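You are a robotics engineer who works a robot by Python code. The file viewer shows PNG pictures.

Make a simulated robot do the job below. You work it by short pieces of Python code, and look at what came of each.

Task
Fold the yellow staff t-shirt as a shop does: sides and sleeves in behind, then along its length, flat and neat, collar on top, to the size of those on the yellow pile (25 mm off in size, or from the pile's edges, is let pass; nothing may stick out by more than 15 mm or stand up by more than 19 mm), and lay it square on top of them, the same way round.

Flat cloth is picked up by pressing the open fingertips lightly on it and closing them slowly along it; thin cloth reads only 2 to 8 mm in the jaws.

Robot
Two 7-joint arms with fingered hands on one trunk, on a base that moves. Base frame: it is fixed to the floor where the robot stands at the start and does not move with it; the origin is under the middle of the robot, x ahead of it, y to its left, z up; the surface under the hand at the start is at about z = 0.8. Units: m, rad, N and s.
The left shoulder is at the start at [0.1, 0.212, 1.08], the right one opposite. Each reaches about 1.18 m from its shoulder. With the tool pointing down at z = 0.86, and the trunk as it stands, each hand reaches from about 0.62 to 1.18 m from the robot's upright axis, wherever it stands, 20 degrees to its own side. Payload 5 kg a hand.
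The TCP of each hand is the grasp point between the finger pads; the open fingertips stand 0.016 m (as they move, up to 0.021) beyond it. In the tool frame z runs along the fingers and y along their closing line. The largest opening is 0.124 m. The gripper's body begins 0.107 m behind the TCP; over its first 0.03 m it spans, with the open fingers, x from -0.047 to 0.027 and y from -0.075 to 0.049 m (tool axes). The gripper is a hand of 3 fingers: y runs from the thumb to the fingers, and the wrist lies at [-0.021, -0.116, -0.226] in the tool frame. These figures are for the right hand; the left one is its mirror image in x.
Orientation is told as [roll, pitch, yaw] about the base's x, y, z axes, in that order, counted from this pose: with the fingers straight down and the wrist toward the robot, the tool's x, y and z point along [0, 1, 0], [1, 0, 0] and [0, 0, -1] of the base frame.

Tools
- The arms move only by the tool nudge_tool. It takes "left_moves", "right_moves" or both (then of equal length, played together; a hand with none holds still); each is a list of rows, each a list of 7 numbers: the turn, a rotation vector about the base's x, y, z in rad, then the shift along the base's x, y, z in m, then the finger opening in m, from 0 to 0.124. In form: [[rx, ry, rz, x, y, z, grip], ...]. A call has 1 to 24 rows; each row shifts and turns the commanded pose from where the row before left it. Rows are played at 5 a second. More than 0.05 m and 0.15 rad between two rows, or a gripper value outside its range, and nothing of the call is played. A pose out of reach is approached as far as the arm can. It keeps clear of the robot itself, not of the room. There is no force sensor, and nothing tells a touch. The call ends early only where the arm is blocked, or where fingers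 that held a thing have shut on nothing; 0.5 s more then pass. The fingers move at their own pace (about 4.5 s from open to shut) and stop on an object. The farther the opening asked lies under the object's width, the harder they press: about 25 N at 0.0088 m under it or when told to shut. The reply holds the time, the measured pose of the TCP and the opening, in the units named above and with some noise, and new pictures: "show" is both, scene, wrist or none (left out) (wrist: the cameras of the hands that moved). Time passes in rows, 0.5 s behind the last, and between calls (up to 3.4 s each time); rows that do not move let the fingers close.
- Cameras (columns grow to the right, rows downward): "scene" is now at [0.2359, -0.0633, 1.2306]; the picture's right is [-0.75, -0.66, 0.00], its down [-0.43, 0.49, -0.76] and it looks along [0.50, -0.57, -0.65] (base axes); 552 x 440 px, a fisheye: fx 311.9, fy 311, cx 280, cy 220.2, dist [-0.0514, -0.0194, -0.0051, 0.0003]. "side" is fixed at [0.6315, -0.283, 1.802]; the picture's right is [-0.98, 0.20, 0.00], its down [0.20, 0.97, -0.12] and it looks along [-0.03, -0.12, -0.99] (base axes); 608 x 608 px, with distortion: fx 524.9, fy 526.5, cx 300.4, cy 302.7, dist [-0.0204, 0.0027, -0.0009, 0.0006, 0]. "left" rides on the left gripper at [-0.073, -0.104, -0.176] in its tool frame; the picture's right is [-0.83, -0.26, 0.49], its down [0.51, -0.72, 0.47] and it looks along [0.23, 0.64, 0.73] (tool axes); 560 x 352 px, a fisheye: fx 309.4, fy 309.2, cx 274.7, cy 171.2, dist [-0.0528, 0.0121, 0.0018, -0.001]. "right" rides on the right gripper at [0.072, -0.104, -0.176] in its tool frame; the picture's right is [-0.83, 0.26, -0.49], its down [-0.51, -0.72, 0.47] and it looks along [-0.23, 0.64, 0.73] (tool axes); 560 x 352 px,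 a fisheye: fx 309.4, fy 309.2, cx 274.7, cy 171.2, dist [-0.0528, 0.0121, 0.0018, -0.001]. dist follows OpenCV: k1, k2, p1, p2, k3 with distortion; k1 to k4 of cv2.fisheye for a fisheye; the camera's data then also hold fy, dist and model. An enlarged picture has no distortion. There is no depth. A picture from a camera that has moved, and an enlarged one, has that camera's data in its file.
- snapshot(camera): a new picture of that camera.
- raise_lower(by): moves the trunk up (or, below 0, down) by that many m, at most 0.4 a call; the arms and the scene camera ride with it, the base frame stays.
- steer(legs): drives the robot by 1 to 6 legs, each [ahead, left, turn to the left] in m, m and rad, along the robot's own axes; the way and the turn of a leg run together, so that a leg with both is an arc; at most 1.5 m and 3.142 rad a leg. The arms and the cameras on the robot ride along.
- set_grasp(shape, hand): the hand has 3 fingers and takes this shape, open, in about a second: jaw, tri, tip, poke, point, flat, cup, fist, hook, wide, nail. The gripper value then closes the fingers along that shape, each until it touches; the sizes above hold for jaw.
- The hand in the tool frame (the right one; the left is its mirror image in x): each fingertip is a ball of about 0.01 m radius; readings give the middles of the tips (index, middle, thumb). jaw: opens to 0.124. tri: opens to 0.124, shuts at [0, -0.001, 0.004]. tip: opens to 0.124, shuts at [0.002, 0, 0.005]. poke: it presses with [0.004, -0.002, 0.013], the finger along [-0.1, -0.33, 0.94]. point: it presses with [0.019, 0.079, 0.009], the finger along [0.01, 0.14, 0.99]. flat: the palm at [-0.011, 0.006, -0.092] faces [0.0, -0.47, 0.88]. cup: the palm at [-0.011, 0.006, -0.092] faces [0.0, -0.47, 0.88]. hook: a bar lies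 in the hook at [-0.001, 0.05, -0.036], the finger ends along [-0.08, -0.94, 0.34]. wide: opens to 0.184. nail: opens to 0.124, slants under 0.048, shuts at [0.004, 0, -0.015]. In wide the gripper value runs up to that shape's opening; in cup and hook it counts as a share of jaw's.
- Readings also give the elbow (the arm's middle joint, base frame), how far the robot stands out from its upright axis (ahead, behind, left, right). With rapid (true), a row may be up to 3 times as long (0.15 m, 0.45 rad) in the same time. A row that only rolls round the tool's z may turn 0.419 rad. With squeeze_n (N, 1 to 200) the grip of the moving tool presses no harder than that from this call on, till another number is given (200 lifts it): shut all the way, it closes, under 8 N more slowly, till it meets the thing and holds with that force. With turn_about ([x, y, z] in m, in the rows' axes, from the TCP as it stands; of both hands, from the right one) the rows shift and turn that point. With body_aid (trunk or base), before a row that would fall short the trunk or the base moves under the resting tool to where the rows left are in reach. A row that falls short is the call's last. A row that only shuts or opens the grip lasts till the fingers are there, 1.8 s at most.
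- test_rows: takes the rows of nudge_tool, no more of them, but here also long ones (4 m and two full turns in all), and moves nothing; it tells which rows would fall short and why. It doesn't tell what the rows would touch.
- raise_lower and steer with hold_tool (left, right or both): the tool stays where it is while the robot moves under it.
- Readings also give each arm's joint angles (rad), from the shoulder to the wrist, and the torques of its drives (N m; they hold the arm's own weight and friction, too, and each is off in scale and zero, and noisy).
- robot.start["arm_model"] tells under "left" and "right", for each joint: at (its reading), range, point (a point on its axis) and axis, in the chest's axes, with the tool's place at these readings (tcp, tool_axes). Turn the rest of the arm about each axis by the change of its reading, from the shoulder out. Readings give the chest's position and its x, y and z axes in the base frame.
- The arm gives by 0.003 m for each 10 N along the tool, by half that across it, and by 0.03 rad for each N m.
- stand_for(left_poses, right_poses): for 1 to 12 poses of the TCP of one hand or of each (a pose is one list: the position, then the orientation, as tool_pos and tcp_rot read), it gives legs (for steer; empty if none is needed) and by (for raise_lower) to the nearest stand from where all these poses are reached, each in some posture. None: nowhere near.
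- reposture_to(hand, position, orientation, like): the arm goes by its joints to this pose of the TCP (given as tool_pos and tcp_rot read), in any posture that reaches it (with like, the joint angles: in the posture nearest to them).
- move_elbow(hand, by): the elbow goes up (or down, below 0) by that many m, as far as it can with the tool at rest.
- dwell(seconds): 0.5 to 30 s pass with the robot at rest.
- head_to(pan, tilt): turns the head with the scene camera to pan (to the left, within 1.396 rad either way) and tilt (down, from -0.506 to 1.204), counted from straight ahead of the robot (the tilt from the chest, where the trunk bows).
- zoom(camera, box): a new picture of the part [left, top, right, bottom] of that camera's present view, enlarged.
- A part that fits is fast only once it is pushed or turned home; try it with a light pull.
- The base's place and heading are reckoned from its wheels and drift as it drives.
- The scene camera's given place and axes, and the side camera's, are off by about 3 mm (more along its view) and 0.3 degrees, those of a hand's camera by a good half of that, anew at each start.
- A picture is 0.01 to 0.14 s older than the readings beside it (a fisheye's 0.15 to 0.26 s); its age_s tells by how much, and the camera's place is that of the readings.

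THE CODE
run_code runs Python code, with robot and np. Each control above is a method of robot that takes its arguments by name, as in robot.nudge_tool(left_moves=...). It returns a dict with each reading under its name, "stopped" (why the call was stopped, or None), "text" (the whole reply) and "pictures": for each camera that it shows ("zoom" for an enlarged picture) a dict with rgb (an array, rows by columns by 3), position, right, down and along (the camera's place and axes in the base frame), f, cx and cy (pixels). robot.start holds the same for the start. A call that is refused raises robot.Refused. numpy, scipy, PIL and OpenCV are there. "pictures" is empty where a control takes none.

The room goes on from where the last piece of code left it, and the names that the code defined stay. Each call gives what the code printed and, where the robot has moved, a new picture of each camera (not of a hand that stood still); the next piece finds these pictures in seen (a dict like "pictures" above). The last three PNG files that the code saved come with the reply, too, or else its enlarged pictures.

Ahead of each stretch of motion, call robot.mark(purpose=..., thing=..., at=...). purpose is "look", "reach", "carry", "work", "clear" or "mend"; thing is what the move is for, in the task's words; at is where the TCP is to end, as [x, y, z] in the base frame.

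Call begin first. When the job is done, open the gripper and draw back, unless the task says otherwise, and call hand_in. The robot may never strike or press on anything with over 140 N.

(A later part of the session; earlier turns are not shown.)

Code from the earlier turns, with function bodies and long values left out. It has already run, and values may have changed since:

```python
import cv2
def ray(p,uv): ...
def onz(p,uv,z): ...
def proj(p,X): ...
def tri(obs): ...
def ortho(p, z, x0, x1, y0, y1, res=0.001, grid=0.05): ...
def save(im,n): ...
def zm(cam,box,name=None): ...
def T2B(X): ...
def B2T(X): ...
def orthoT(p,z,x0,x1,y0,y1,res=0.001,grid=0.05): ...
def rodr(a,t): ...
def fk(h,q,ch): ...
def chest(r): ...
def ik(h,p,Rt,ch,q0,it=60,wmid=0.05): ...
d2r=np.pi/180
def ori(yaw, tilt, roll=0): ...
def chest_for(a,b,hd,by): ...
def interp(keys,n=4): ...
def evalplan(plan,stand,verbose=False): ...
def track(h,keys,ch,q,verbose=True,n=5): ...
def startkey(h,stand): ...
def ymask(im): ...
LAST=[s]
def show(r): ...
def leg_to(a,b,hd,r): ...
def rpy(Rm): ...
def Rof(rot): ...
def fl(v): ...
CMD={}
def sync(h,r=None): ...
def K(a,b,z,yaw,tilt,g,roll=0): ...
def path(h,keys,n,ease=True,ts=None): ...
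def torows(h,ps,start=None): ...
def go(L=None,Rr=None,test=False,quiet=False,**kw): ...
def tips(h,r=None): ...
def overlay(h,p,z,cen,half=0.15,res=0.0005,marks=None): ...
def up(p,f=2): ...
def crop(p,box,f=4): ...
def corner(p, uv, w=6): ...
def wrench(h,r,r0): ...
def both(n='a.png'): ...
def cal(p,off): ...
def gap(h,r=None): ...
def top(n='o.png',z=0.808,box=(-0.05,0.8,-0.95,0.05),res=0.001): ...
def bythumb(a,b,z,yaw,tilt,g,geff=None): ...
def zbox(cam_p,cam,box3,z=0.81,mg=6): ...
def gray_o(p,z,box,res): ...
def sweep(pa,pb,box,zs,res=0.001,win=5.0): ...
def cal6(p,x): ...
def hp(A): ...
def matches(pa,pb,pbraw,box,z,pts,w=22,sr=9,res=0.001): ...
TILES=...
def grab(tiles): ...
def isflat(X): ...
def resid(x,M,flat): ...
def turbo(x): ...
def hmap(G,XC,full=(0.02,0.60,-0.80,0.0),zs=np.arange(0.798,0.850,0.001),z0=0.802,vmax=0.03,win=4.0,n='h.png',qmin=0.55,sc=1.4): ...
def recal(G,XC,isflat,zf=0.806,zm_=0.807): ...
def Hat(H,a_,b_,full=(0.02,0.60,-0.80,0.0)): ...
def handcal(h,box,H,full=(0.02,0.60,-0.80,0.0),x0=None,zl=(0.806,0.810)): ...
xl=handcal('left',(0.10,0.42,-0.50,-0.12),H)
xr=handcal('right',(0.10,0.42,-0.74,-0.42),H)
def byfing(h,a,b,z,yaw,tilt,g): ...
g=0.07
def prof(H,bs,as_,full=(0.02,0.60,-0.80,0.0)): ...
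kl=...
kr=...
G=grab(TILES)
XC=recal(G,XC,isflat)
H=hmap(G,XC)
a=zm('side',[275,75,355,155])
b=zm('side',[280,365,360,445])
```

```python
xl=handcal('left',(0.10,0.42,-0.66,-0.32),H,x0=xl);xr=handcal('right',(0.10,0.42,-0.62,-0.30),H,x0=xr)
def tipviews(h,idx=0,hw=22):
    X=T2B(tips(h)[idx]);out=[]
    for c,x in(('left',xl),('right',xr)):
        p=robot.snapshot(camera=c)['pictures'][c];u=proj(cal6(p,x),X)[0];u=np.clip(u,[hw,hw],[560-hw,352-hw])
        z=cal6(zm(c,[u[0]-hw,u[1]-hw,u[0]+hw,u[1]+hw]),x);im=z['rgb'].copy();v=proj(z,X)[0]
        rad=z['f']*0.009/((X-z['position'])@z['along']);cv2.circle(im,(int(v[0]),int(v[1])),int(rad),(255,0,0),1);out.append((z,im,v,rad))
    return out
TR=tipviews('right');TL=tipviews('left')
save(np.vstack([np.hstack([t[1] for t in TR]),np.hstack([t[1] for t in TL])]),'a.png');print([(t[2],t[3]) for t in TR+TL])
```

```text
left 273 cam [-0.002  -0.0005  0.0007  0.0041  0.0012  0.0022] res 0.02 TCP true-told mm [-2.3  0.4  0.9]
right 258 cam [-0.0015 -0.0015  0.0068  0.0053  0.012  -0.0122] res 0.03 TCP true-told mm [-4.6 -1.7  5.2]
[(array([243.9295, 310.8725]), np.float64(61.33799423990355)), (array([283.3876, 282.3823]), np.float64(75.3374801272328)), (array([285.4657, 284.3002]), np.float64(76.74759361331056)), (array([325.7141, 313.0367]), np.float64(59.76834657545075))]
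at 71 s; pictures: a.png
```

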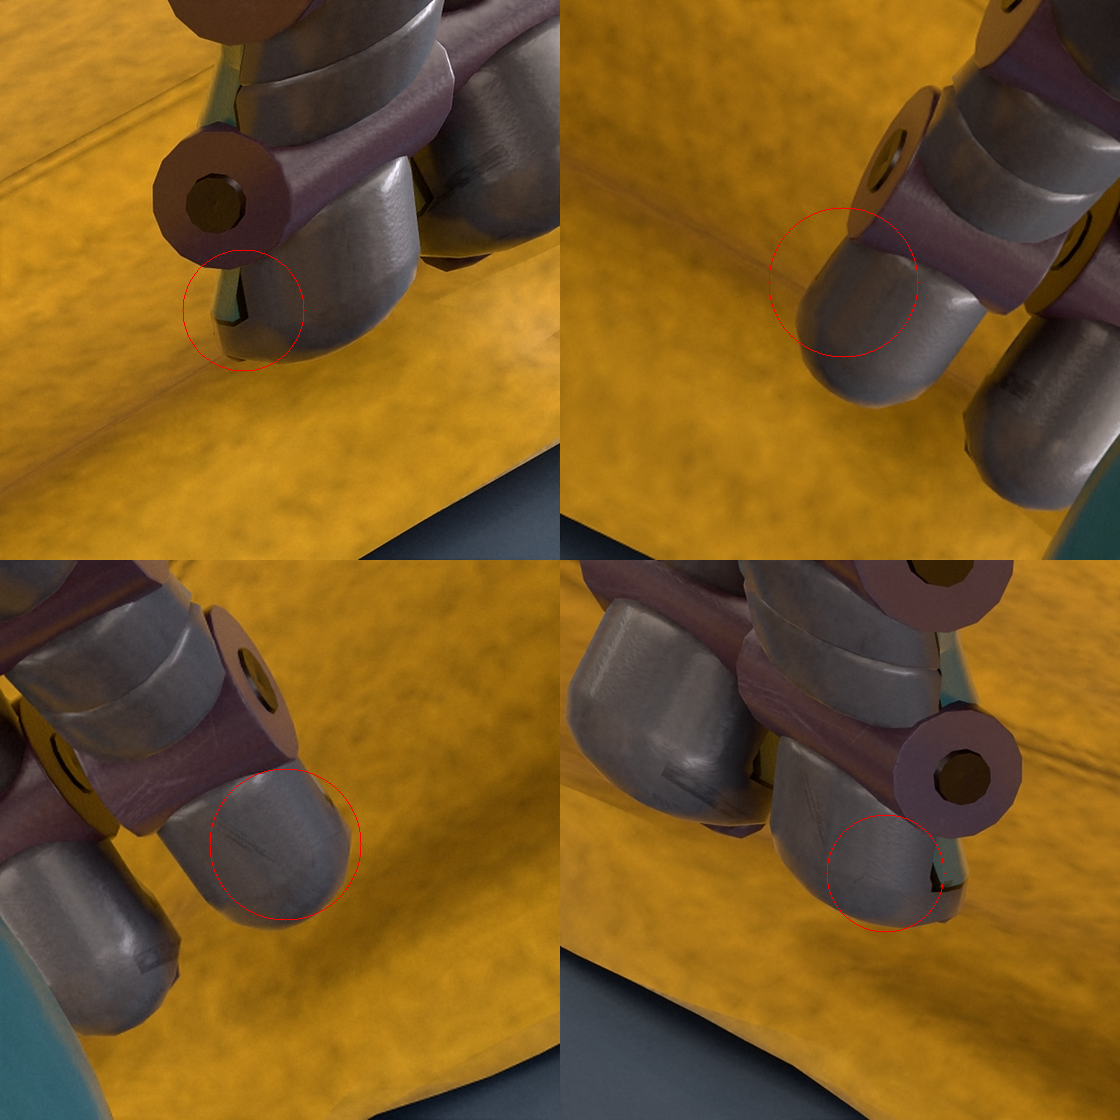

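```python
X,e=tri([(TR[0][0],(292,298)),(TR[1][0],(874-560,330))]);print('right true-told',(B2T(X)-tips('right')[0])*1000,e)
X,e=tri([(TL[0][0],(276,851-560)),(TL[1][0],(886-560,861-560))]);print('left true-told',(B2T(X)-tips('left')[0])*1000,e)
print(CMD)
```

```text
right true-told [-1.2043 -6.6309 -2.6716] [array([2.3, 3. ]), array([ 1.9, -3.9])]
left true-told [ 1.5052  1.8673 -0.8195] [array([-3.8, -5.8]), array([-2.5,  4.9])]
{'left': array([ 0.0353, -0.305 ,  0.8563,  0.    , -3.    ,  0.    ,  0.07  ]), 'right': array([ 0.0383, -0.5695,  0.8563,  0.    , -3.    ,  0.    ,  0.07  ])}
at 71 s; pictures: none, as the robot has not moved
```

```python
CMD['right'][2]+=0.0025;CMD['left'][2]+=0.0012
OFF={'left':np.array([-0.0015,-0.002,0.0008]),'right':np.array([0.001,0.006,0.0027])}
ZB=0.802+0.008  # tip centre when ball rests on the table
bl,br=-0.485,-0.70
kl=[byfing('left',0.072,-0.44,ZB+0.042,-10,-6,g),byfing('left',0.074,bl,ZB+0.026,-12,-7,g)]
kr=[byfing('right',0.068,-0.68,ZB+0.046,5,-6,g),byfing('right',0.070,br,ZB+0.030,6,-7,g)]
L=list(path('left',kl,8));Rr=list(path('right',kr,8))
L+=[byfing('left',a_,bl,ZB+z,-12,-7,g) for a_,z in[(0.077,0.021),(0.081,0.017),(0.086,0.014),(0.092,0.012),(0.10,0.011),(0.11,0.0105),(0.12,0.0105),(0.128,0.0105)]]
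Rr+=[byfing('right',a_,br,ZB+z,6,-7,g) for a_,z in[(0.074,0.024),(0.080,0.019),(0.087,0.015),(0.095,0.013),(0.104,0.0115),(0.113,0.0105),(0.122,0.0105),(0.13,0.0105)]]
t_=go(L,Rr,test=True)
if 'every row' in t_['text']:
    robot.mark(purpose='work',thing='yellow staff t-shirt: smooth the first side fold flat',at=fl(T2B(Rr[-1][:3])))
    r=go(L,Rr);print(tips('left'),tips('right'));top();both();
```

```text
left 16 max step [0.03  0.044]
right 16 max step [0.024 0.022]
every row is in reach
left fingertips at the last pose, as now bent (base frame): [[0.553, -0.598, 0.821], [0.562, -0.574, 0.821], [0.474, -0.554, 0.833]]
right fingertips at the last pose, as now bent (base frame): [[0.524, -0.778, 0.823], [0.521, -0.803, 0.823], [0.434, -0.779, 0.835]]
l t 74.6 T [ 0.0838 -0.4807  0.8318] err [1.1 0.5 0.1] rerr [-0.004 -0.004  0.001] w 0.0679 tq [24.71, 2.24, 12.83, 10.9, -0.82, 0.66, -0.02]
r t 74.6 T [ 0.0877 -0.6955  0.8334] err [ 0.9 -0.4 -0.2] rerr [ 0.    -0.001 -0.003] w 0.069 tq [13.99, 23.55, 15.13, 11.58, -0.44, 1.03, -0.06]
[[ 0.1248 -0.4985  0.8213]
 [ 0.1294 -0.4738  0.8217]
 [ 0.0385 -0.4717  0.8332]] [[ 0.131  -0.6821  0.8229]
 [ 0.1321 -0.7072  0.8225]
 [ 0.0418 -0.6998  0.8343]]
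at 75 s; pictures: scene, right, left, side, o.png, a.png
```

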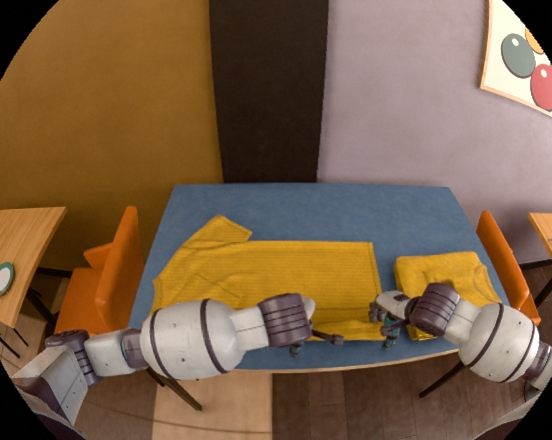

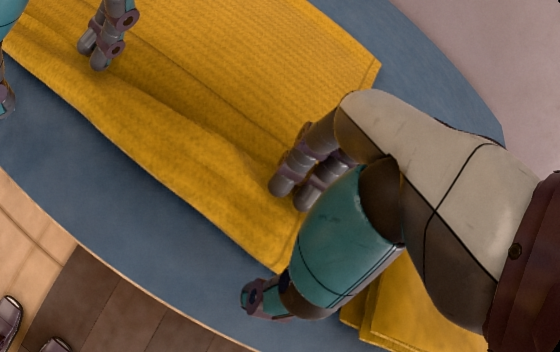

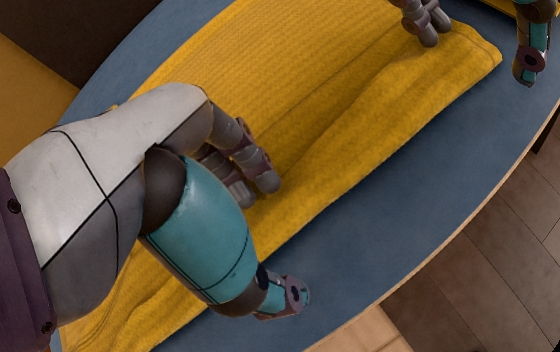

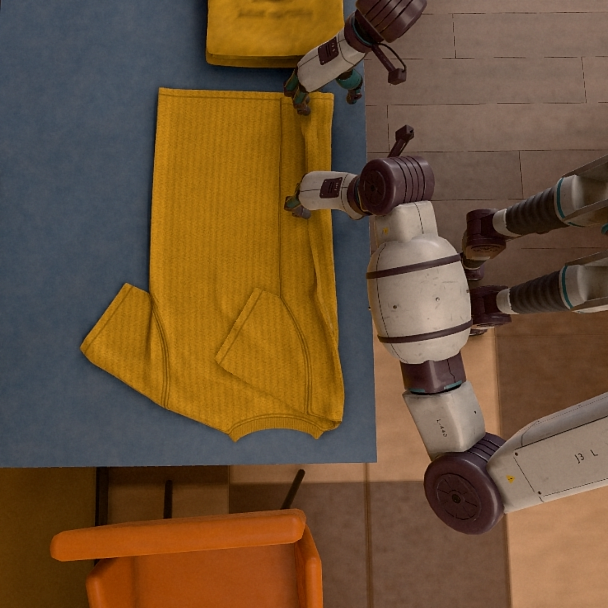

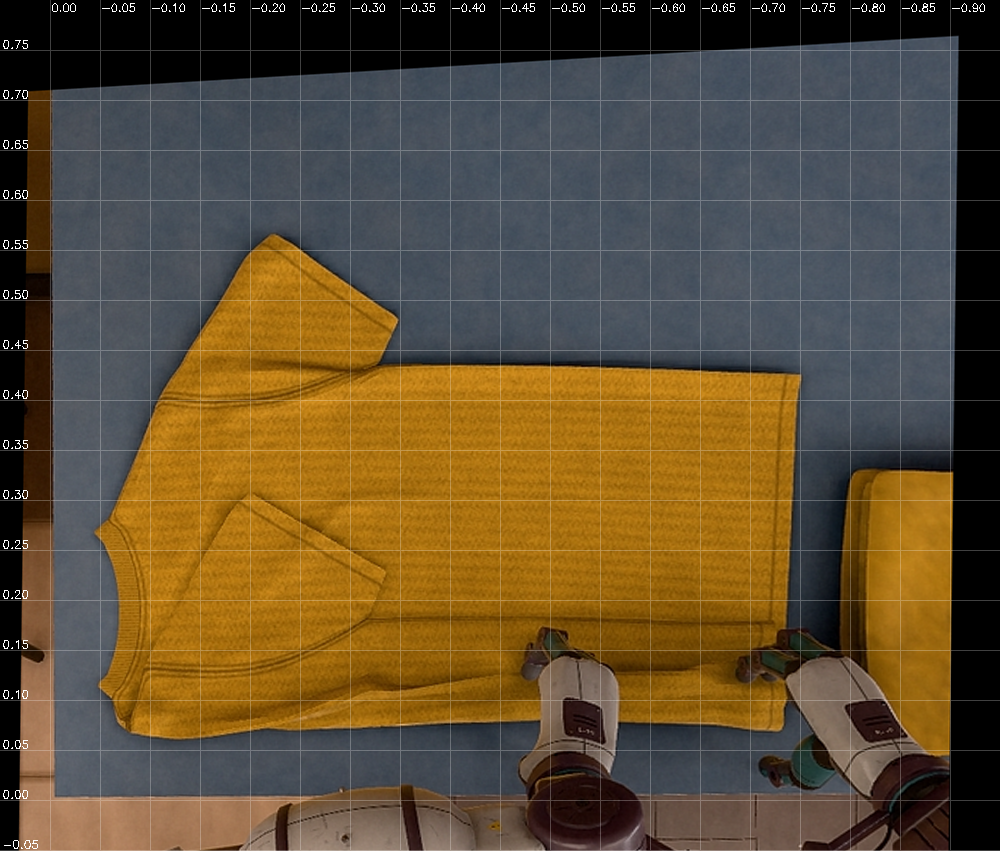

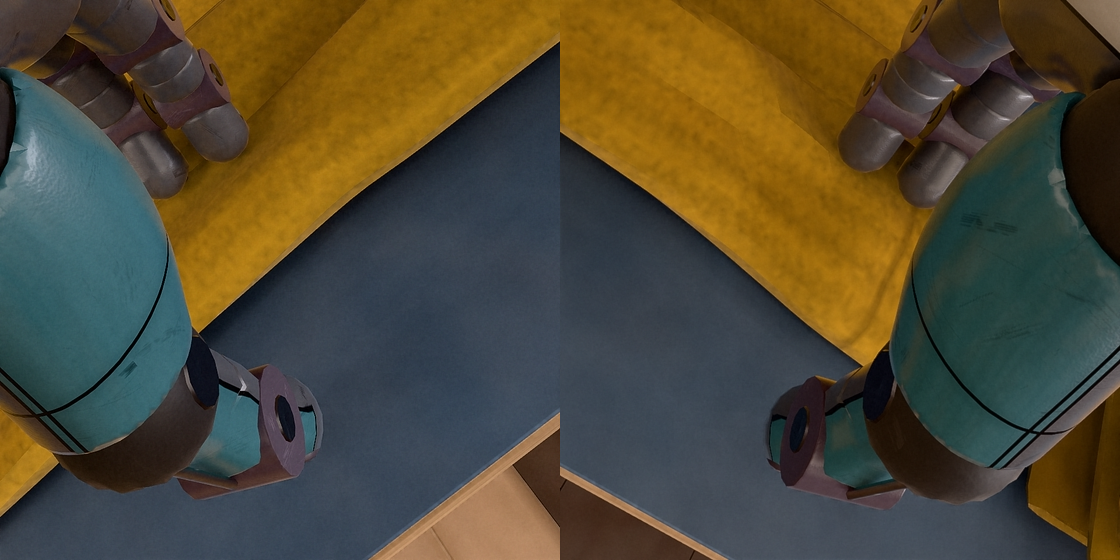

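```python
robot.mark(purpose='mend',thing='yellow staff t-shirt: roll the first side fold back out',at=fl(T2B(byfing('right',0.10,br,ZB+0.01,6,-7,g)[:3])))
L=[byfing('left',a_,bl,ZB+0.0095,-12,-7,g) for a_ in np.linspace(0.125,0.098,6)]
Rr=[byfing('right',a_,br,ZB+0.0095,6,-7,g) for a_ in np.linspace(0.127,0.103,6)]
r=go(L,Rr);top();both();
```

```text
l t 76.6 T [ 0.0529 -0.4813  0.8313] err [ 0.3 -0.   0.6] rerr [-0.005 -0.005  0.001] w 0.0679 tq [23.16, 2.21, 11.64, 11.28, -0.73, 0.5, -0.04]
r t 76.6 T [ 0.0601 -0.6948  0.833 ] err [0.3 0.3 0.4] rerr [ 0.    -0.001 -0.003] w 0.069 tq [13.34, 23.52, 14.24, 11.63, -0.34, 0.97, -0.15]
at 77 s; pictures: scene, right, left, side, o.png, a.png
```

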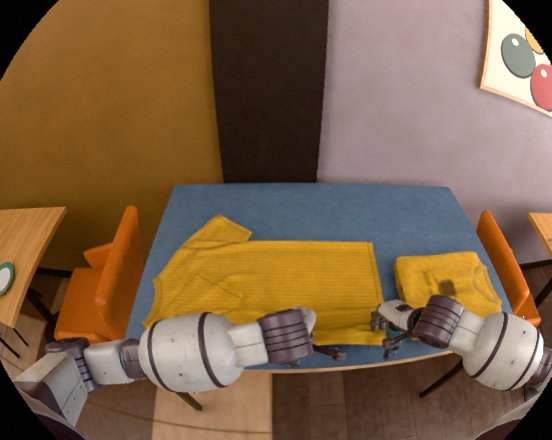

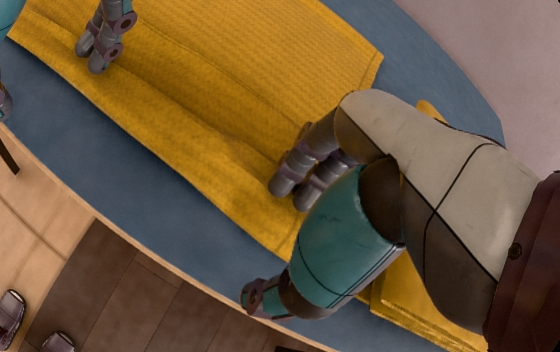

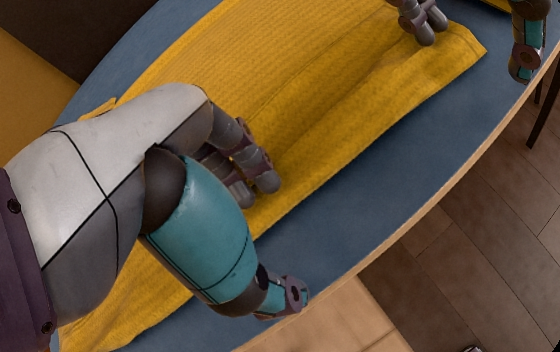

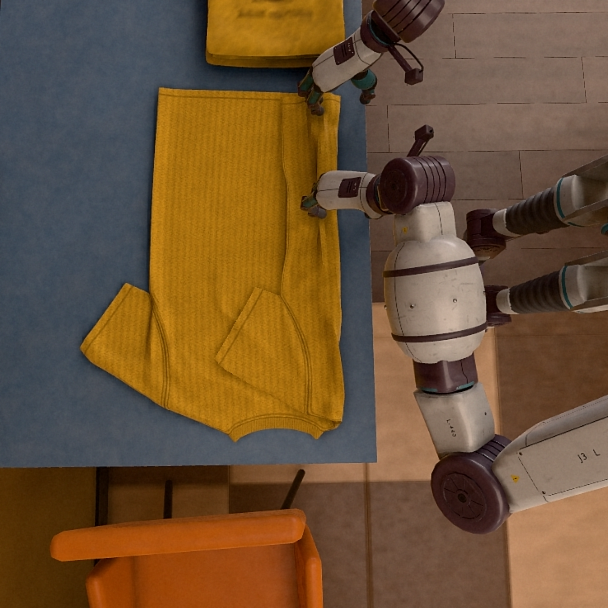

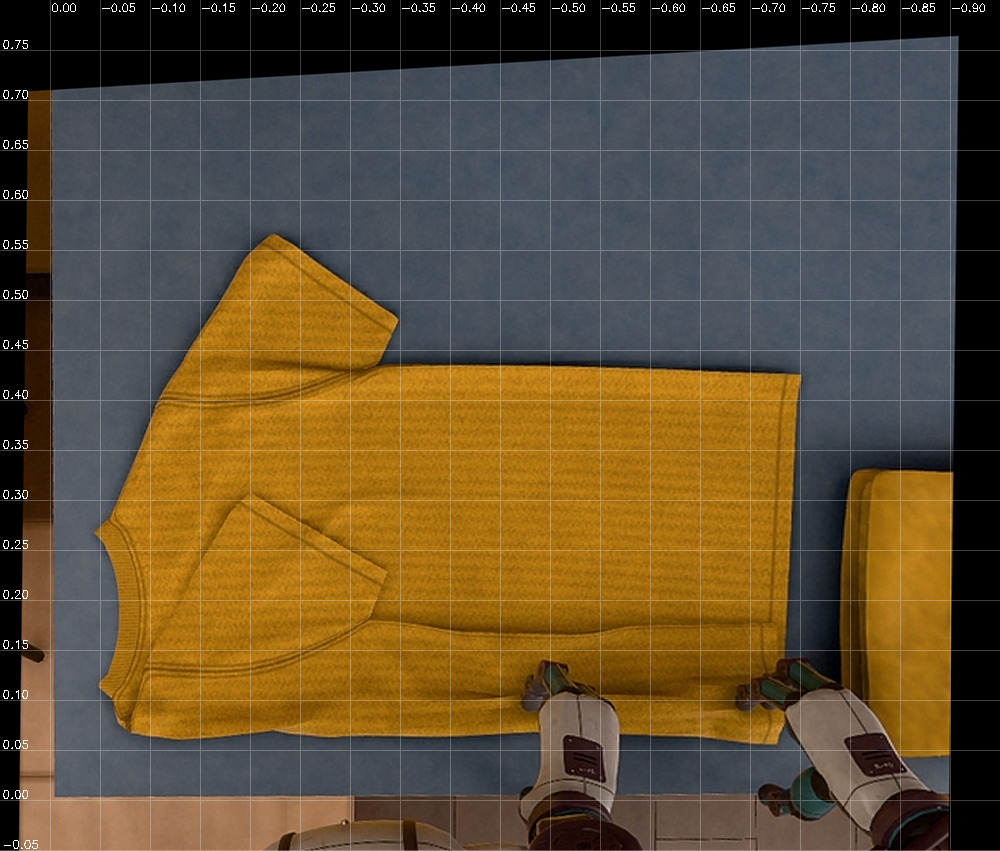

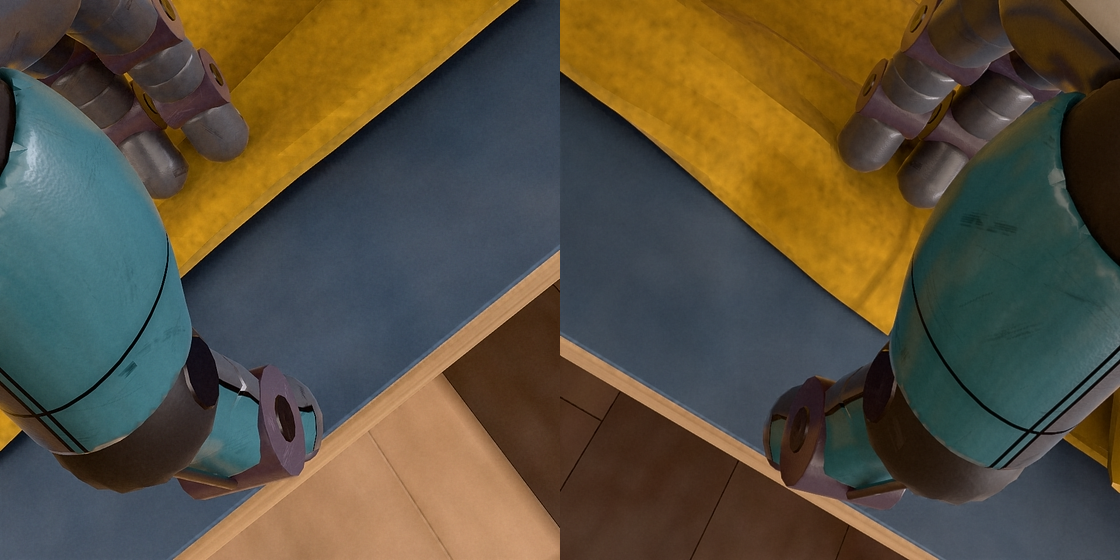

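```python
robot.mark(purpose='clear',thing='yellow staff t-shirt: hands off the first side fold',at=fl(T2B([0.12,-0.25,0.95])))
kl=[CMD['left']+[0,0.003,0.03,0,1,0,0],K(0.11,-0.30,0.93,-8,0,g),K(0.14,-0.16,0.95,-5,0,g)];kr=[CMD['right']+[0,0,0.03,0,1,0,0],K(0.10,-0.73,0.92,6,0,g),K(0.14,-0.77,0.95,5,0,g)]
L=path('left',kl,12,ts=[0,0.2,0.65,1]);Rr=path('right',kr,12,ts=[0,0.2,0.65,1])
t_=go(L,Rr,test=True)
if 'every row' in t_['text']:
    r=go(L,Rr);top()
    G=grab(TILES);XC=recal(G,XC,isflat);H=hmap(G,XC)
```

```text
left 12 max step [0.056 0.037]
right 12 max step [0.02  0.031]
every row is in reach
left fingertips at the last pose, as now bent (base frame): [[0.674, -0.289, 0.945], [0.681, -0.265, 0.945], [0.589, -0.255, 0.946]]
right fingertips at the last pose, as now bent (base frame): [[0.564, -0.863, 0.945], [0.56, -0.887, 0.945], [0.472, -0.862, 0.946]]
Traceback (most recent call last):
  File "code54", line 7, in <module>
    r=go(L,Rr);top()
  File "code17", line 31, in go
    else: assert kw.get('rapid') or (mx[0]<=0.05 and mx[1]<=0.15),(h,mx)
                 ^^^^^^^^^^^^^^^^^^^^^^^^^^^^^^^^^^^^^^^^^^^^^^^^
AssertionError: ('left', (np.float64(0.05583201471963998), np.float64(0.036750896467503534)))
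at 77 s; pictures: scene, side
```

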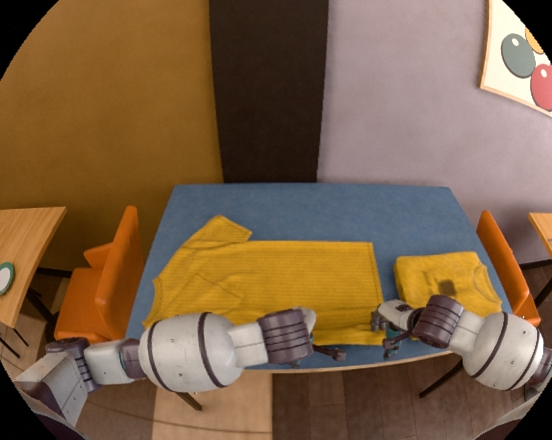

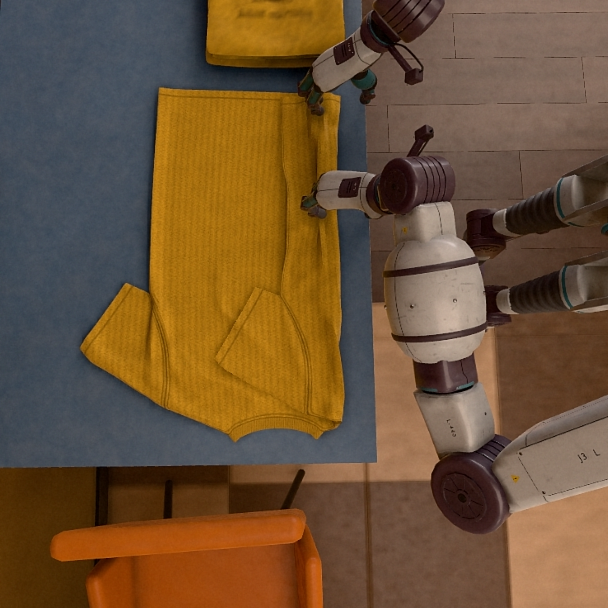

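```python
kl=[CMD['left']+[0,0.003,0.03,0,1,0,0],K(0.11,-0.32,0.92,-8,0,g),K(0.16,-0.20,0.94,-5,0,g)];kr=[CMD['right']+[0,0,0.03,0,1,0,0],K(0.10,-0.715,0.91,6,0,g),K(0.16,-0.73,0.94,5,0,g)]
L=path('left',kl,14,ts=[0,0.2,0.65,1]);Rr=path('right',kr,14,ts=[0,0.2,0.65,1])
r=go(L,Rr);top()
G=grab(TILES);XC=recal(G,XC,isflat);H=hmap(G,XC)
```

```text
l t 79.9 T [ 0.1603 -0.1996  0.9395] err [ 0.3  0.4 -0.5] rerr [-0.002  0.002 -0.003] w 0.0679 tq [21.54, 18.06, 15.86, 6.49, -0.81, 0.72, -0.03]
r t 79.9 T [ 0.1604 -0.7301  0.9397] err [ 0.4 -0.1 -0.3] rerr [0.    0.    0.001] w 0.069 tq [17.04, 24.72, 17.01, 9.55, -0.52, 1.23, -0.06]
recal 296 58 [ 0.0012 -0.0034  0.0067 -0.0065 -0.0054  0.0031] 0.11332175235698315
at 80 s; pictures: scene, right, left, side, o.png, h.png
```

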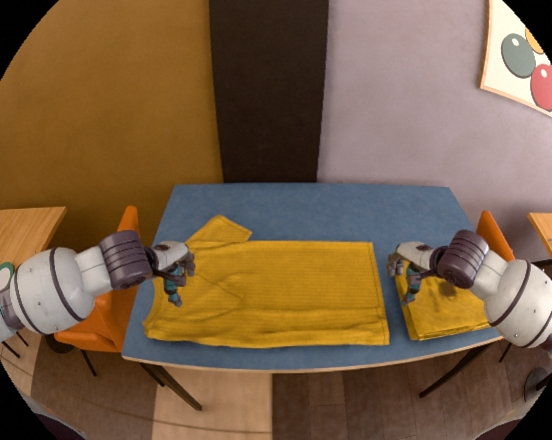

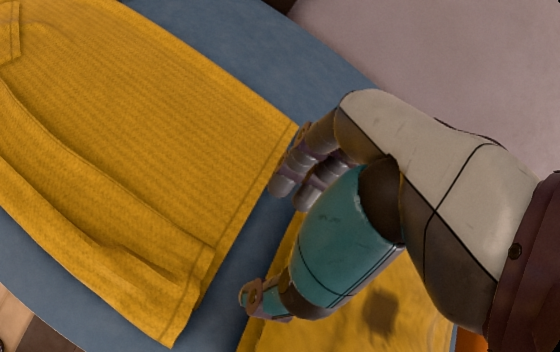

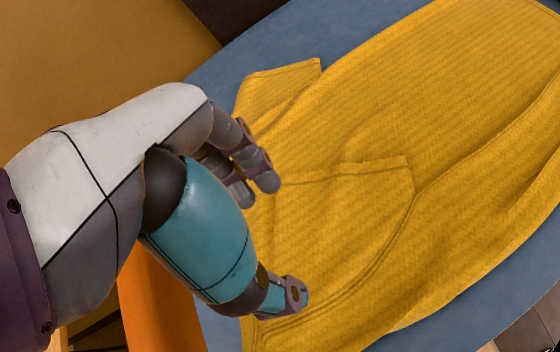

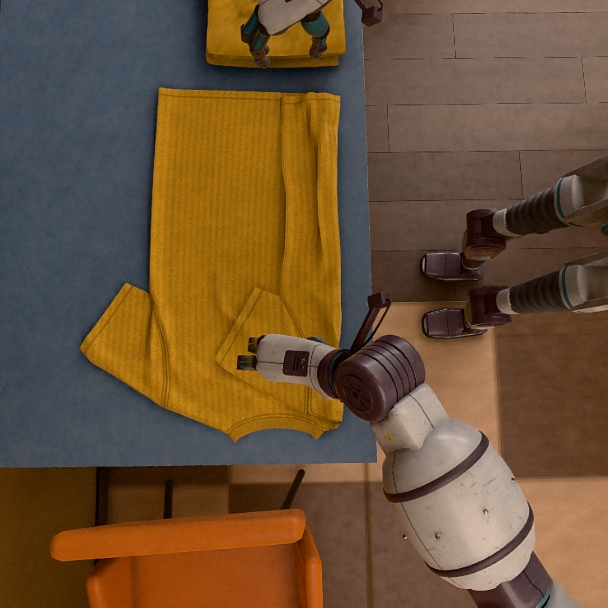

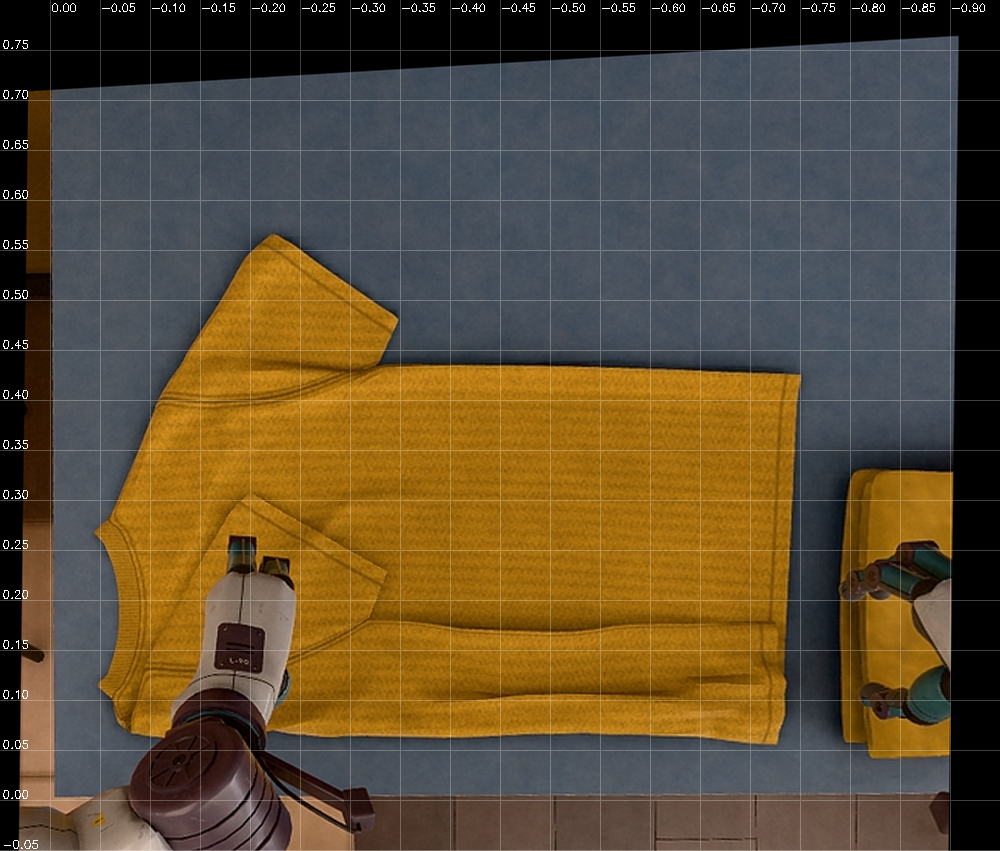

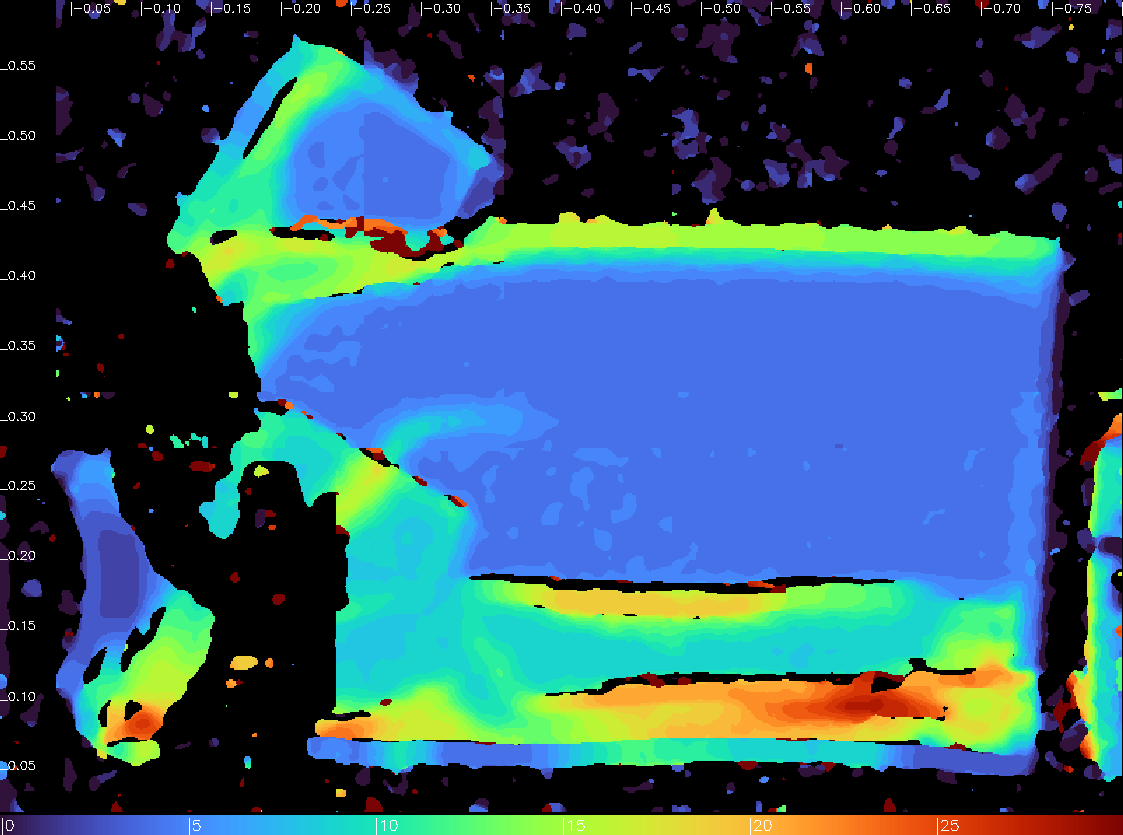

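```python
gl,gr=0.058,0.046
nl=np.array([np.cos(25*d2r),-np.sin(25*d2r)]);El=np.array([0.538,-0.266]);Fl=El+0.017*nl
kl=[byfing('left',Fl[0]-0.04,Fl[1]+0.015,ZB+0.07,-22,0,gl),byfing('left',Fl[0],Fl[1],ZB+0.022,-25,0,gl)]
kr=[byfing('right',0.41,-0.722,ZB+0.07,0,0,gr),byfing('right',0.443,-0.722,ZB+0.022,0,0,gr)]
L=path('left',kl,14);Rr=path('right',kr,14)
t_=go(L,Rr,test=True)
if 'every row' in t_['text']:
    robot.mark(purpose='reach',thing='yellow staff t-shirt: far sleeve and far hem corner',at=fl(T2B(L[-1][:3])))
    r=go(L,Rr)
    save(np.hstack([overlay('left',robot.snapshot(camera='left')['pictures']['left'],0.809,(0.5,-0.28)),overlay('right',robot.snapshot(camera='right')['pictures']['right'],0.809,(0.40,-0.70))]),'o.png');both();print(tips('left'),tips('right'))
```

```text
left 14 max step [0.038 0.031]
right 14 max step [0.028 0.015]
every row is in reach
left fingertips at the last pose, as now bent (base frame): [[1.014, -0.472, 0.833], [1.028, -0.452, 0.833], [0.945, -0.412, 0.834]]
right fingertips at the last pose, as now bent (base frame): [[0.841, -0.862, 0.835], [0.835, -0.886, 0.835], [0.75, -0.853, 0.835]]
l t 83.2 T [ 0.5151 -0.2615  0.8379] err [0.  0.4 0.1] rerr [-0.004 -0.     0.   ] w 0.0593 tq [46.34, 6.06, 13.57, 7.5, 0.3, 1.38, 0.01]
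r t 83.2 T [ 0.4111 -0.7124  0.8399] err [0.1 0.1 0.2] rerr [ 0.002 -0.002  0.006] w 0.0464 tq [32.8, 13.93, 16.12, 12.52, -0.23, 1.53, -0.07]
[[ 0.5469 -0.2857  0.8332]
 [ 0.5571 -0.2632  0.8321]
 [ 0.4777 -0.2443  0.8332]] [[ 0.4427 -0.7036  0.8349]
 [ 0.4439 -0.7275  0.8356]
 [ 0.3775 -0.7125  0.8359]]
at 83 s; pictures: scene, right, left, side, o.png, a.png
```

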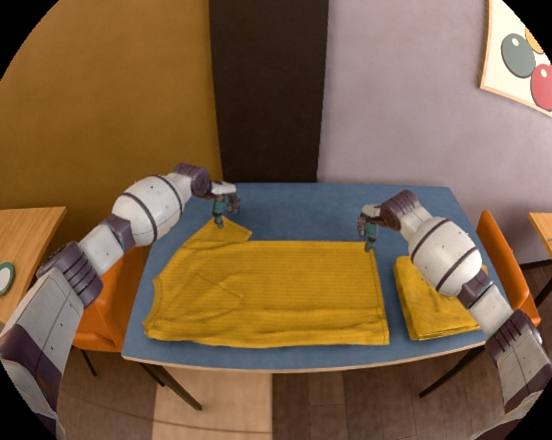

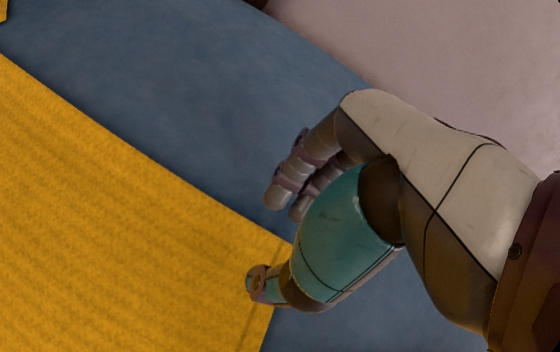

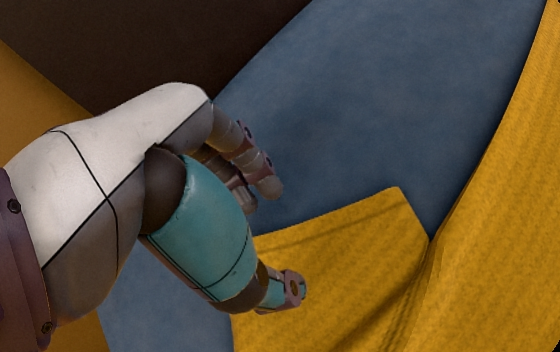

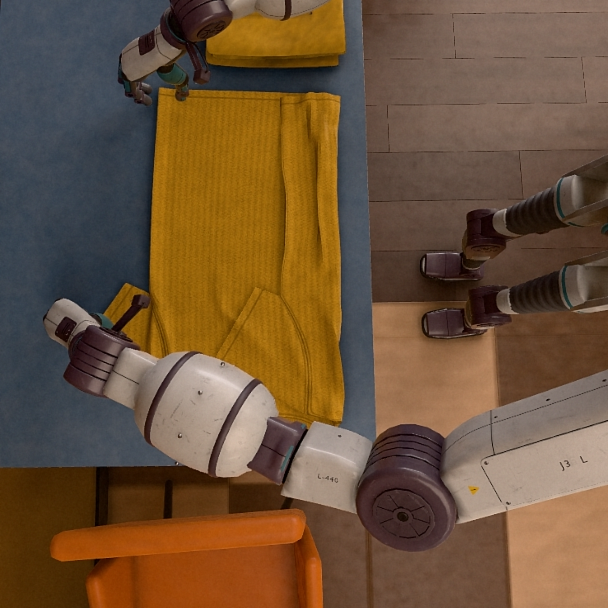

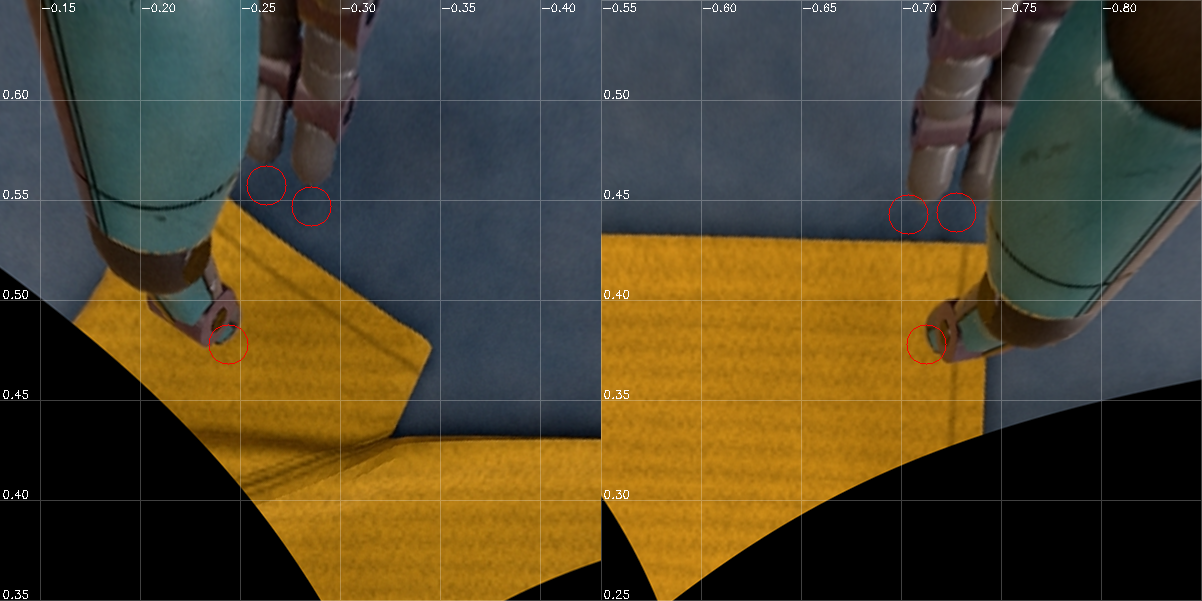

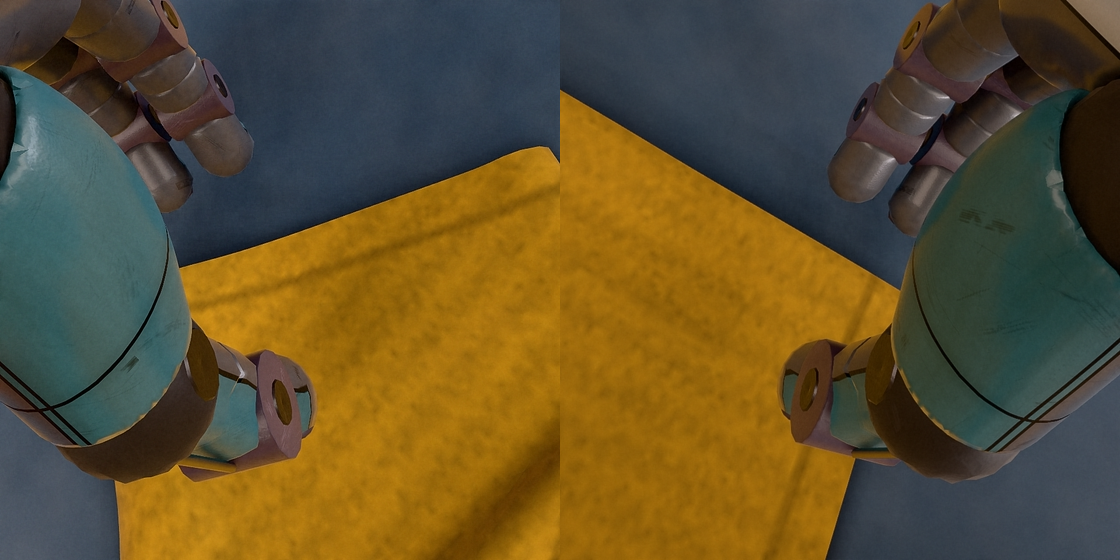

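```python
rA=LAST[0]
L=[byfing('left',Fl[0]-0.002,Fl[1]+0.001,ZB+z,-25,0,gl) for z in(0.014,0.006,0.001,-0.002)]
Rr=[byfing('right',0.443,-0.720,ZB+z,0,0,gr) for z in(0.014,0.006,0.001,-0.002)]
r=go(L,Rr);print([np.round(wrench(h,r,rA),1) for h in('left','right')],r['left_fingertips'],r['right_fingertips'],tips('left'),tips('right'));both();
```

```text
l t 84.5 T [ 0.5127 -0.2605  0.8162] err [-0.4  0.4  2.4] rerr [-0.004  0.002  0.   ] w 0.0589 tq [41.79, 5.0, 10.68, 6.0, 0.27, 0.84, -0.09]
r t 84.5 T [ 0.4113 -0.7104  0.8187] err [0.3 0.1 3. ] rerr [0.002 0.    0.006] w 0.0464 tq [29.12, 12.85, 13.02, 10.01, 0.08, 0.89, -0.19]
[array([-0.6,  1. ,  6. ]), array([-0.4, -0.5,  5.9])] [[-0.0085, 0.039, 0.0048], [0.0162, 0.0388, 0.0058], [0.001, -0.0403, 0.0029]] [[0.0086, 0.0316, 0.0051], [-0.0153, 0.0327, 0.0043], [-0.0004, -0.0333, 0.0028]] [[ 0.5444 -0.2847  0.8114]
 [ 0.5547 -0.2622  0.8103]
 [ 0.4766 -0.2426  0.8133]] [[ 0.4428 -0.7016  0.8136]
 [ 0.444  -0.7255  0.8144]
 [ 0.378  -0.711   0.8159]]
at 85 s; pictures: scene, right, left, side, a.png
```

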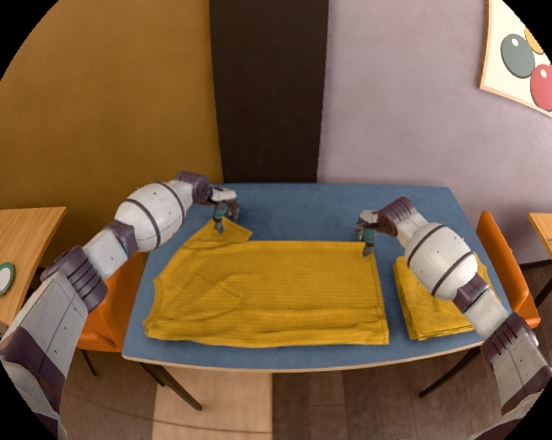

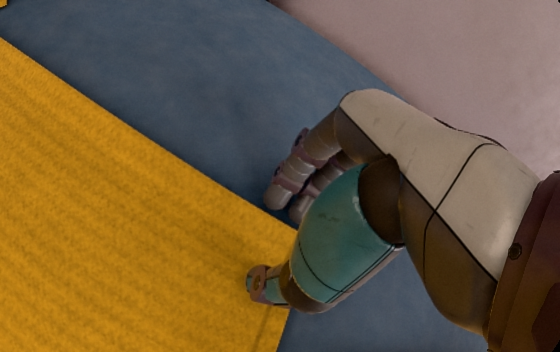

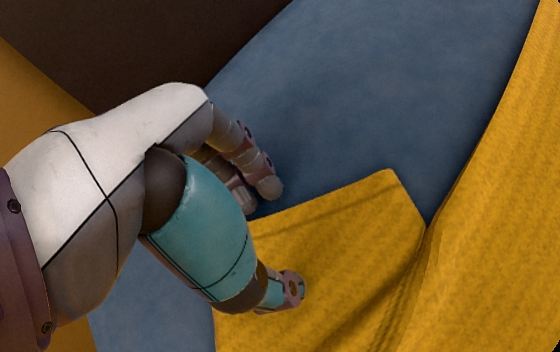

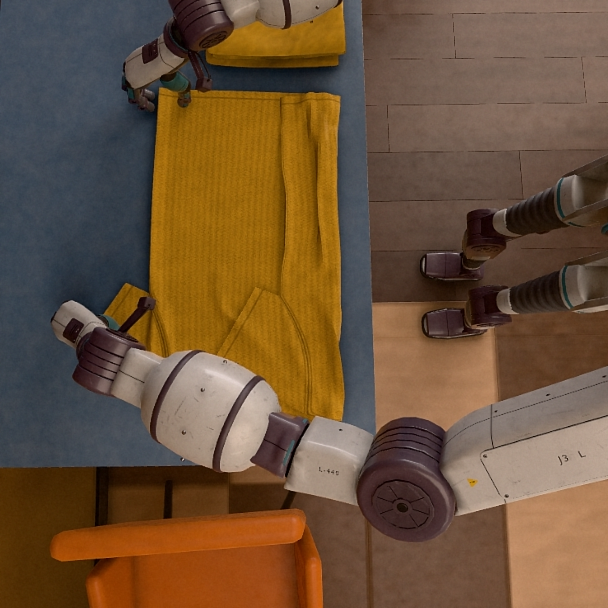

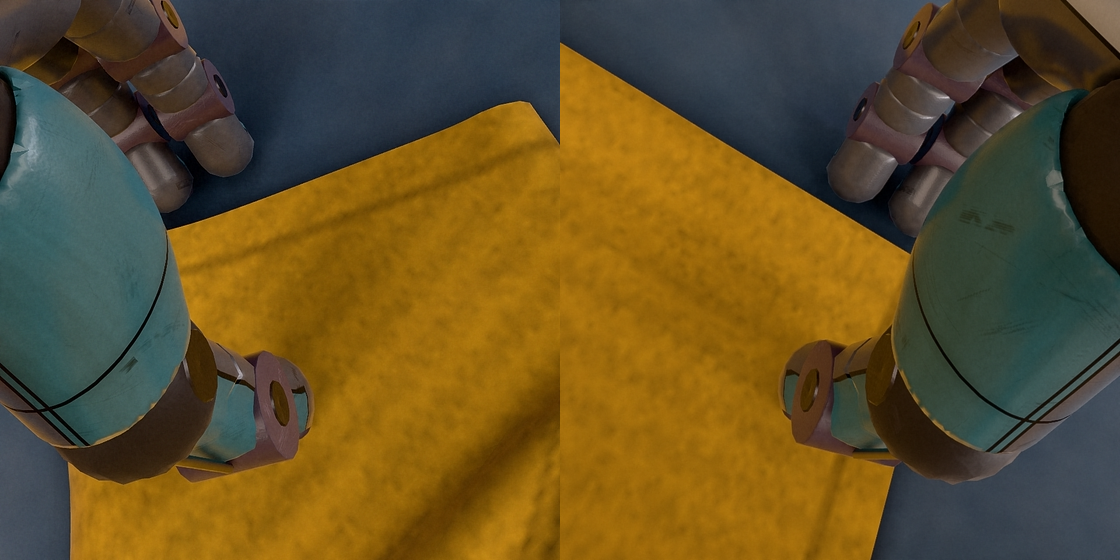

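```python
def closerows(h,gs,dz=0.0,keep=1.0):
    c=CMD[h];y=np.array([np.cos(c[3]*d2r),np.sin(c[3]*d2r)]);out=[]
    dz=np.broadcast_to(dz,len(gs))
    for g_,z in zip(gs,dz):
        p=c.copy();p[:2]-=keep*y*(c[6]-max(g_,0.006))/2;p[2]+=z;p[6]=g_;out.append(p)
    return out
robot.mark(purpose='work',thing='yellow staff t-shirt: pinch far sleeve and far hem corner',at=fl(T2B(CMD['left'][:3])))
r=go(closerows('left',np.linspace(0.053,0.022,7),0.0005),closerows('right',np.linspace(0.0425,0.018,7),0.0005));print(r['left_fingertips'],r['right_fingertips']);both()
b=zm('side',[120,60,220,140],'b.png')
```

```text
l t 86.5 T [ 0.497  -0.2533  0.8154] err [0.2 0.  1.1] rerr [-0.005 -0.002  0.   ] w 0.0172 tq [42.11, 7.0, 12.69, 6.31, 0.32, 0.63, -0.13]
r t 86.5 T [ 0.3982 -0.7104  0.8176] err [1.2 0.1 1.4] rerr [ 0.002 -0.004 -0.003] w 0.0156 tq [30.46, 14.14, 14.53, 11.1, 0.02, 0.91, -0.18]
[[-0.0087, 0.0156, 0.0044], [0.016, 0.017, 0.0042], [-0.0009, -0.0144, 0.0015]] [[0.009, 0.0148, 0.0034], [-0.0161, 0.017, 0.0037], [0.0006, -0.0124, 0.0021]]
at 86 s; pictures: scene, right, left, side, a.png, b.png
```

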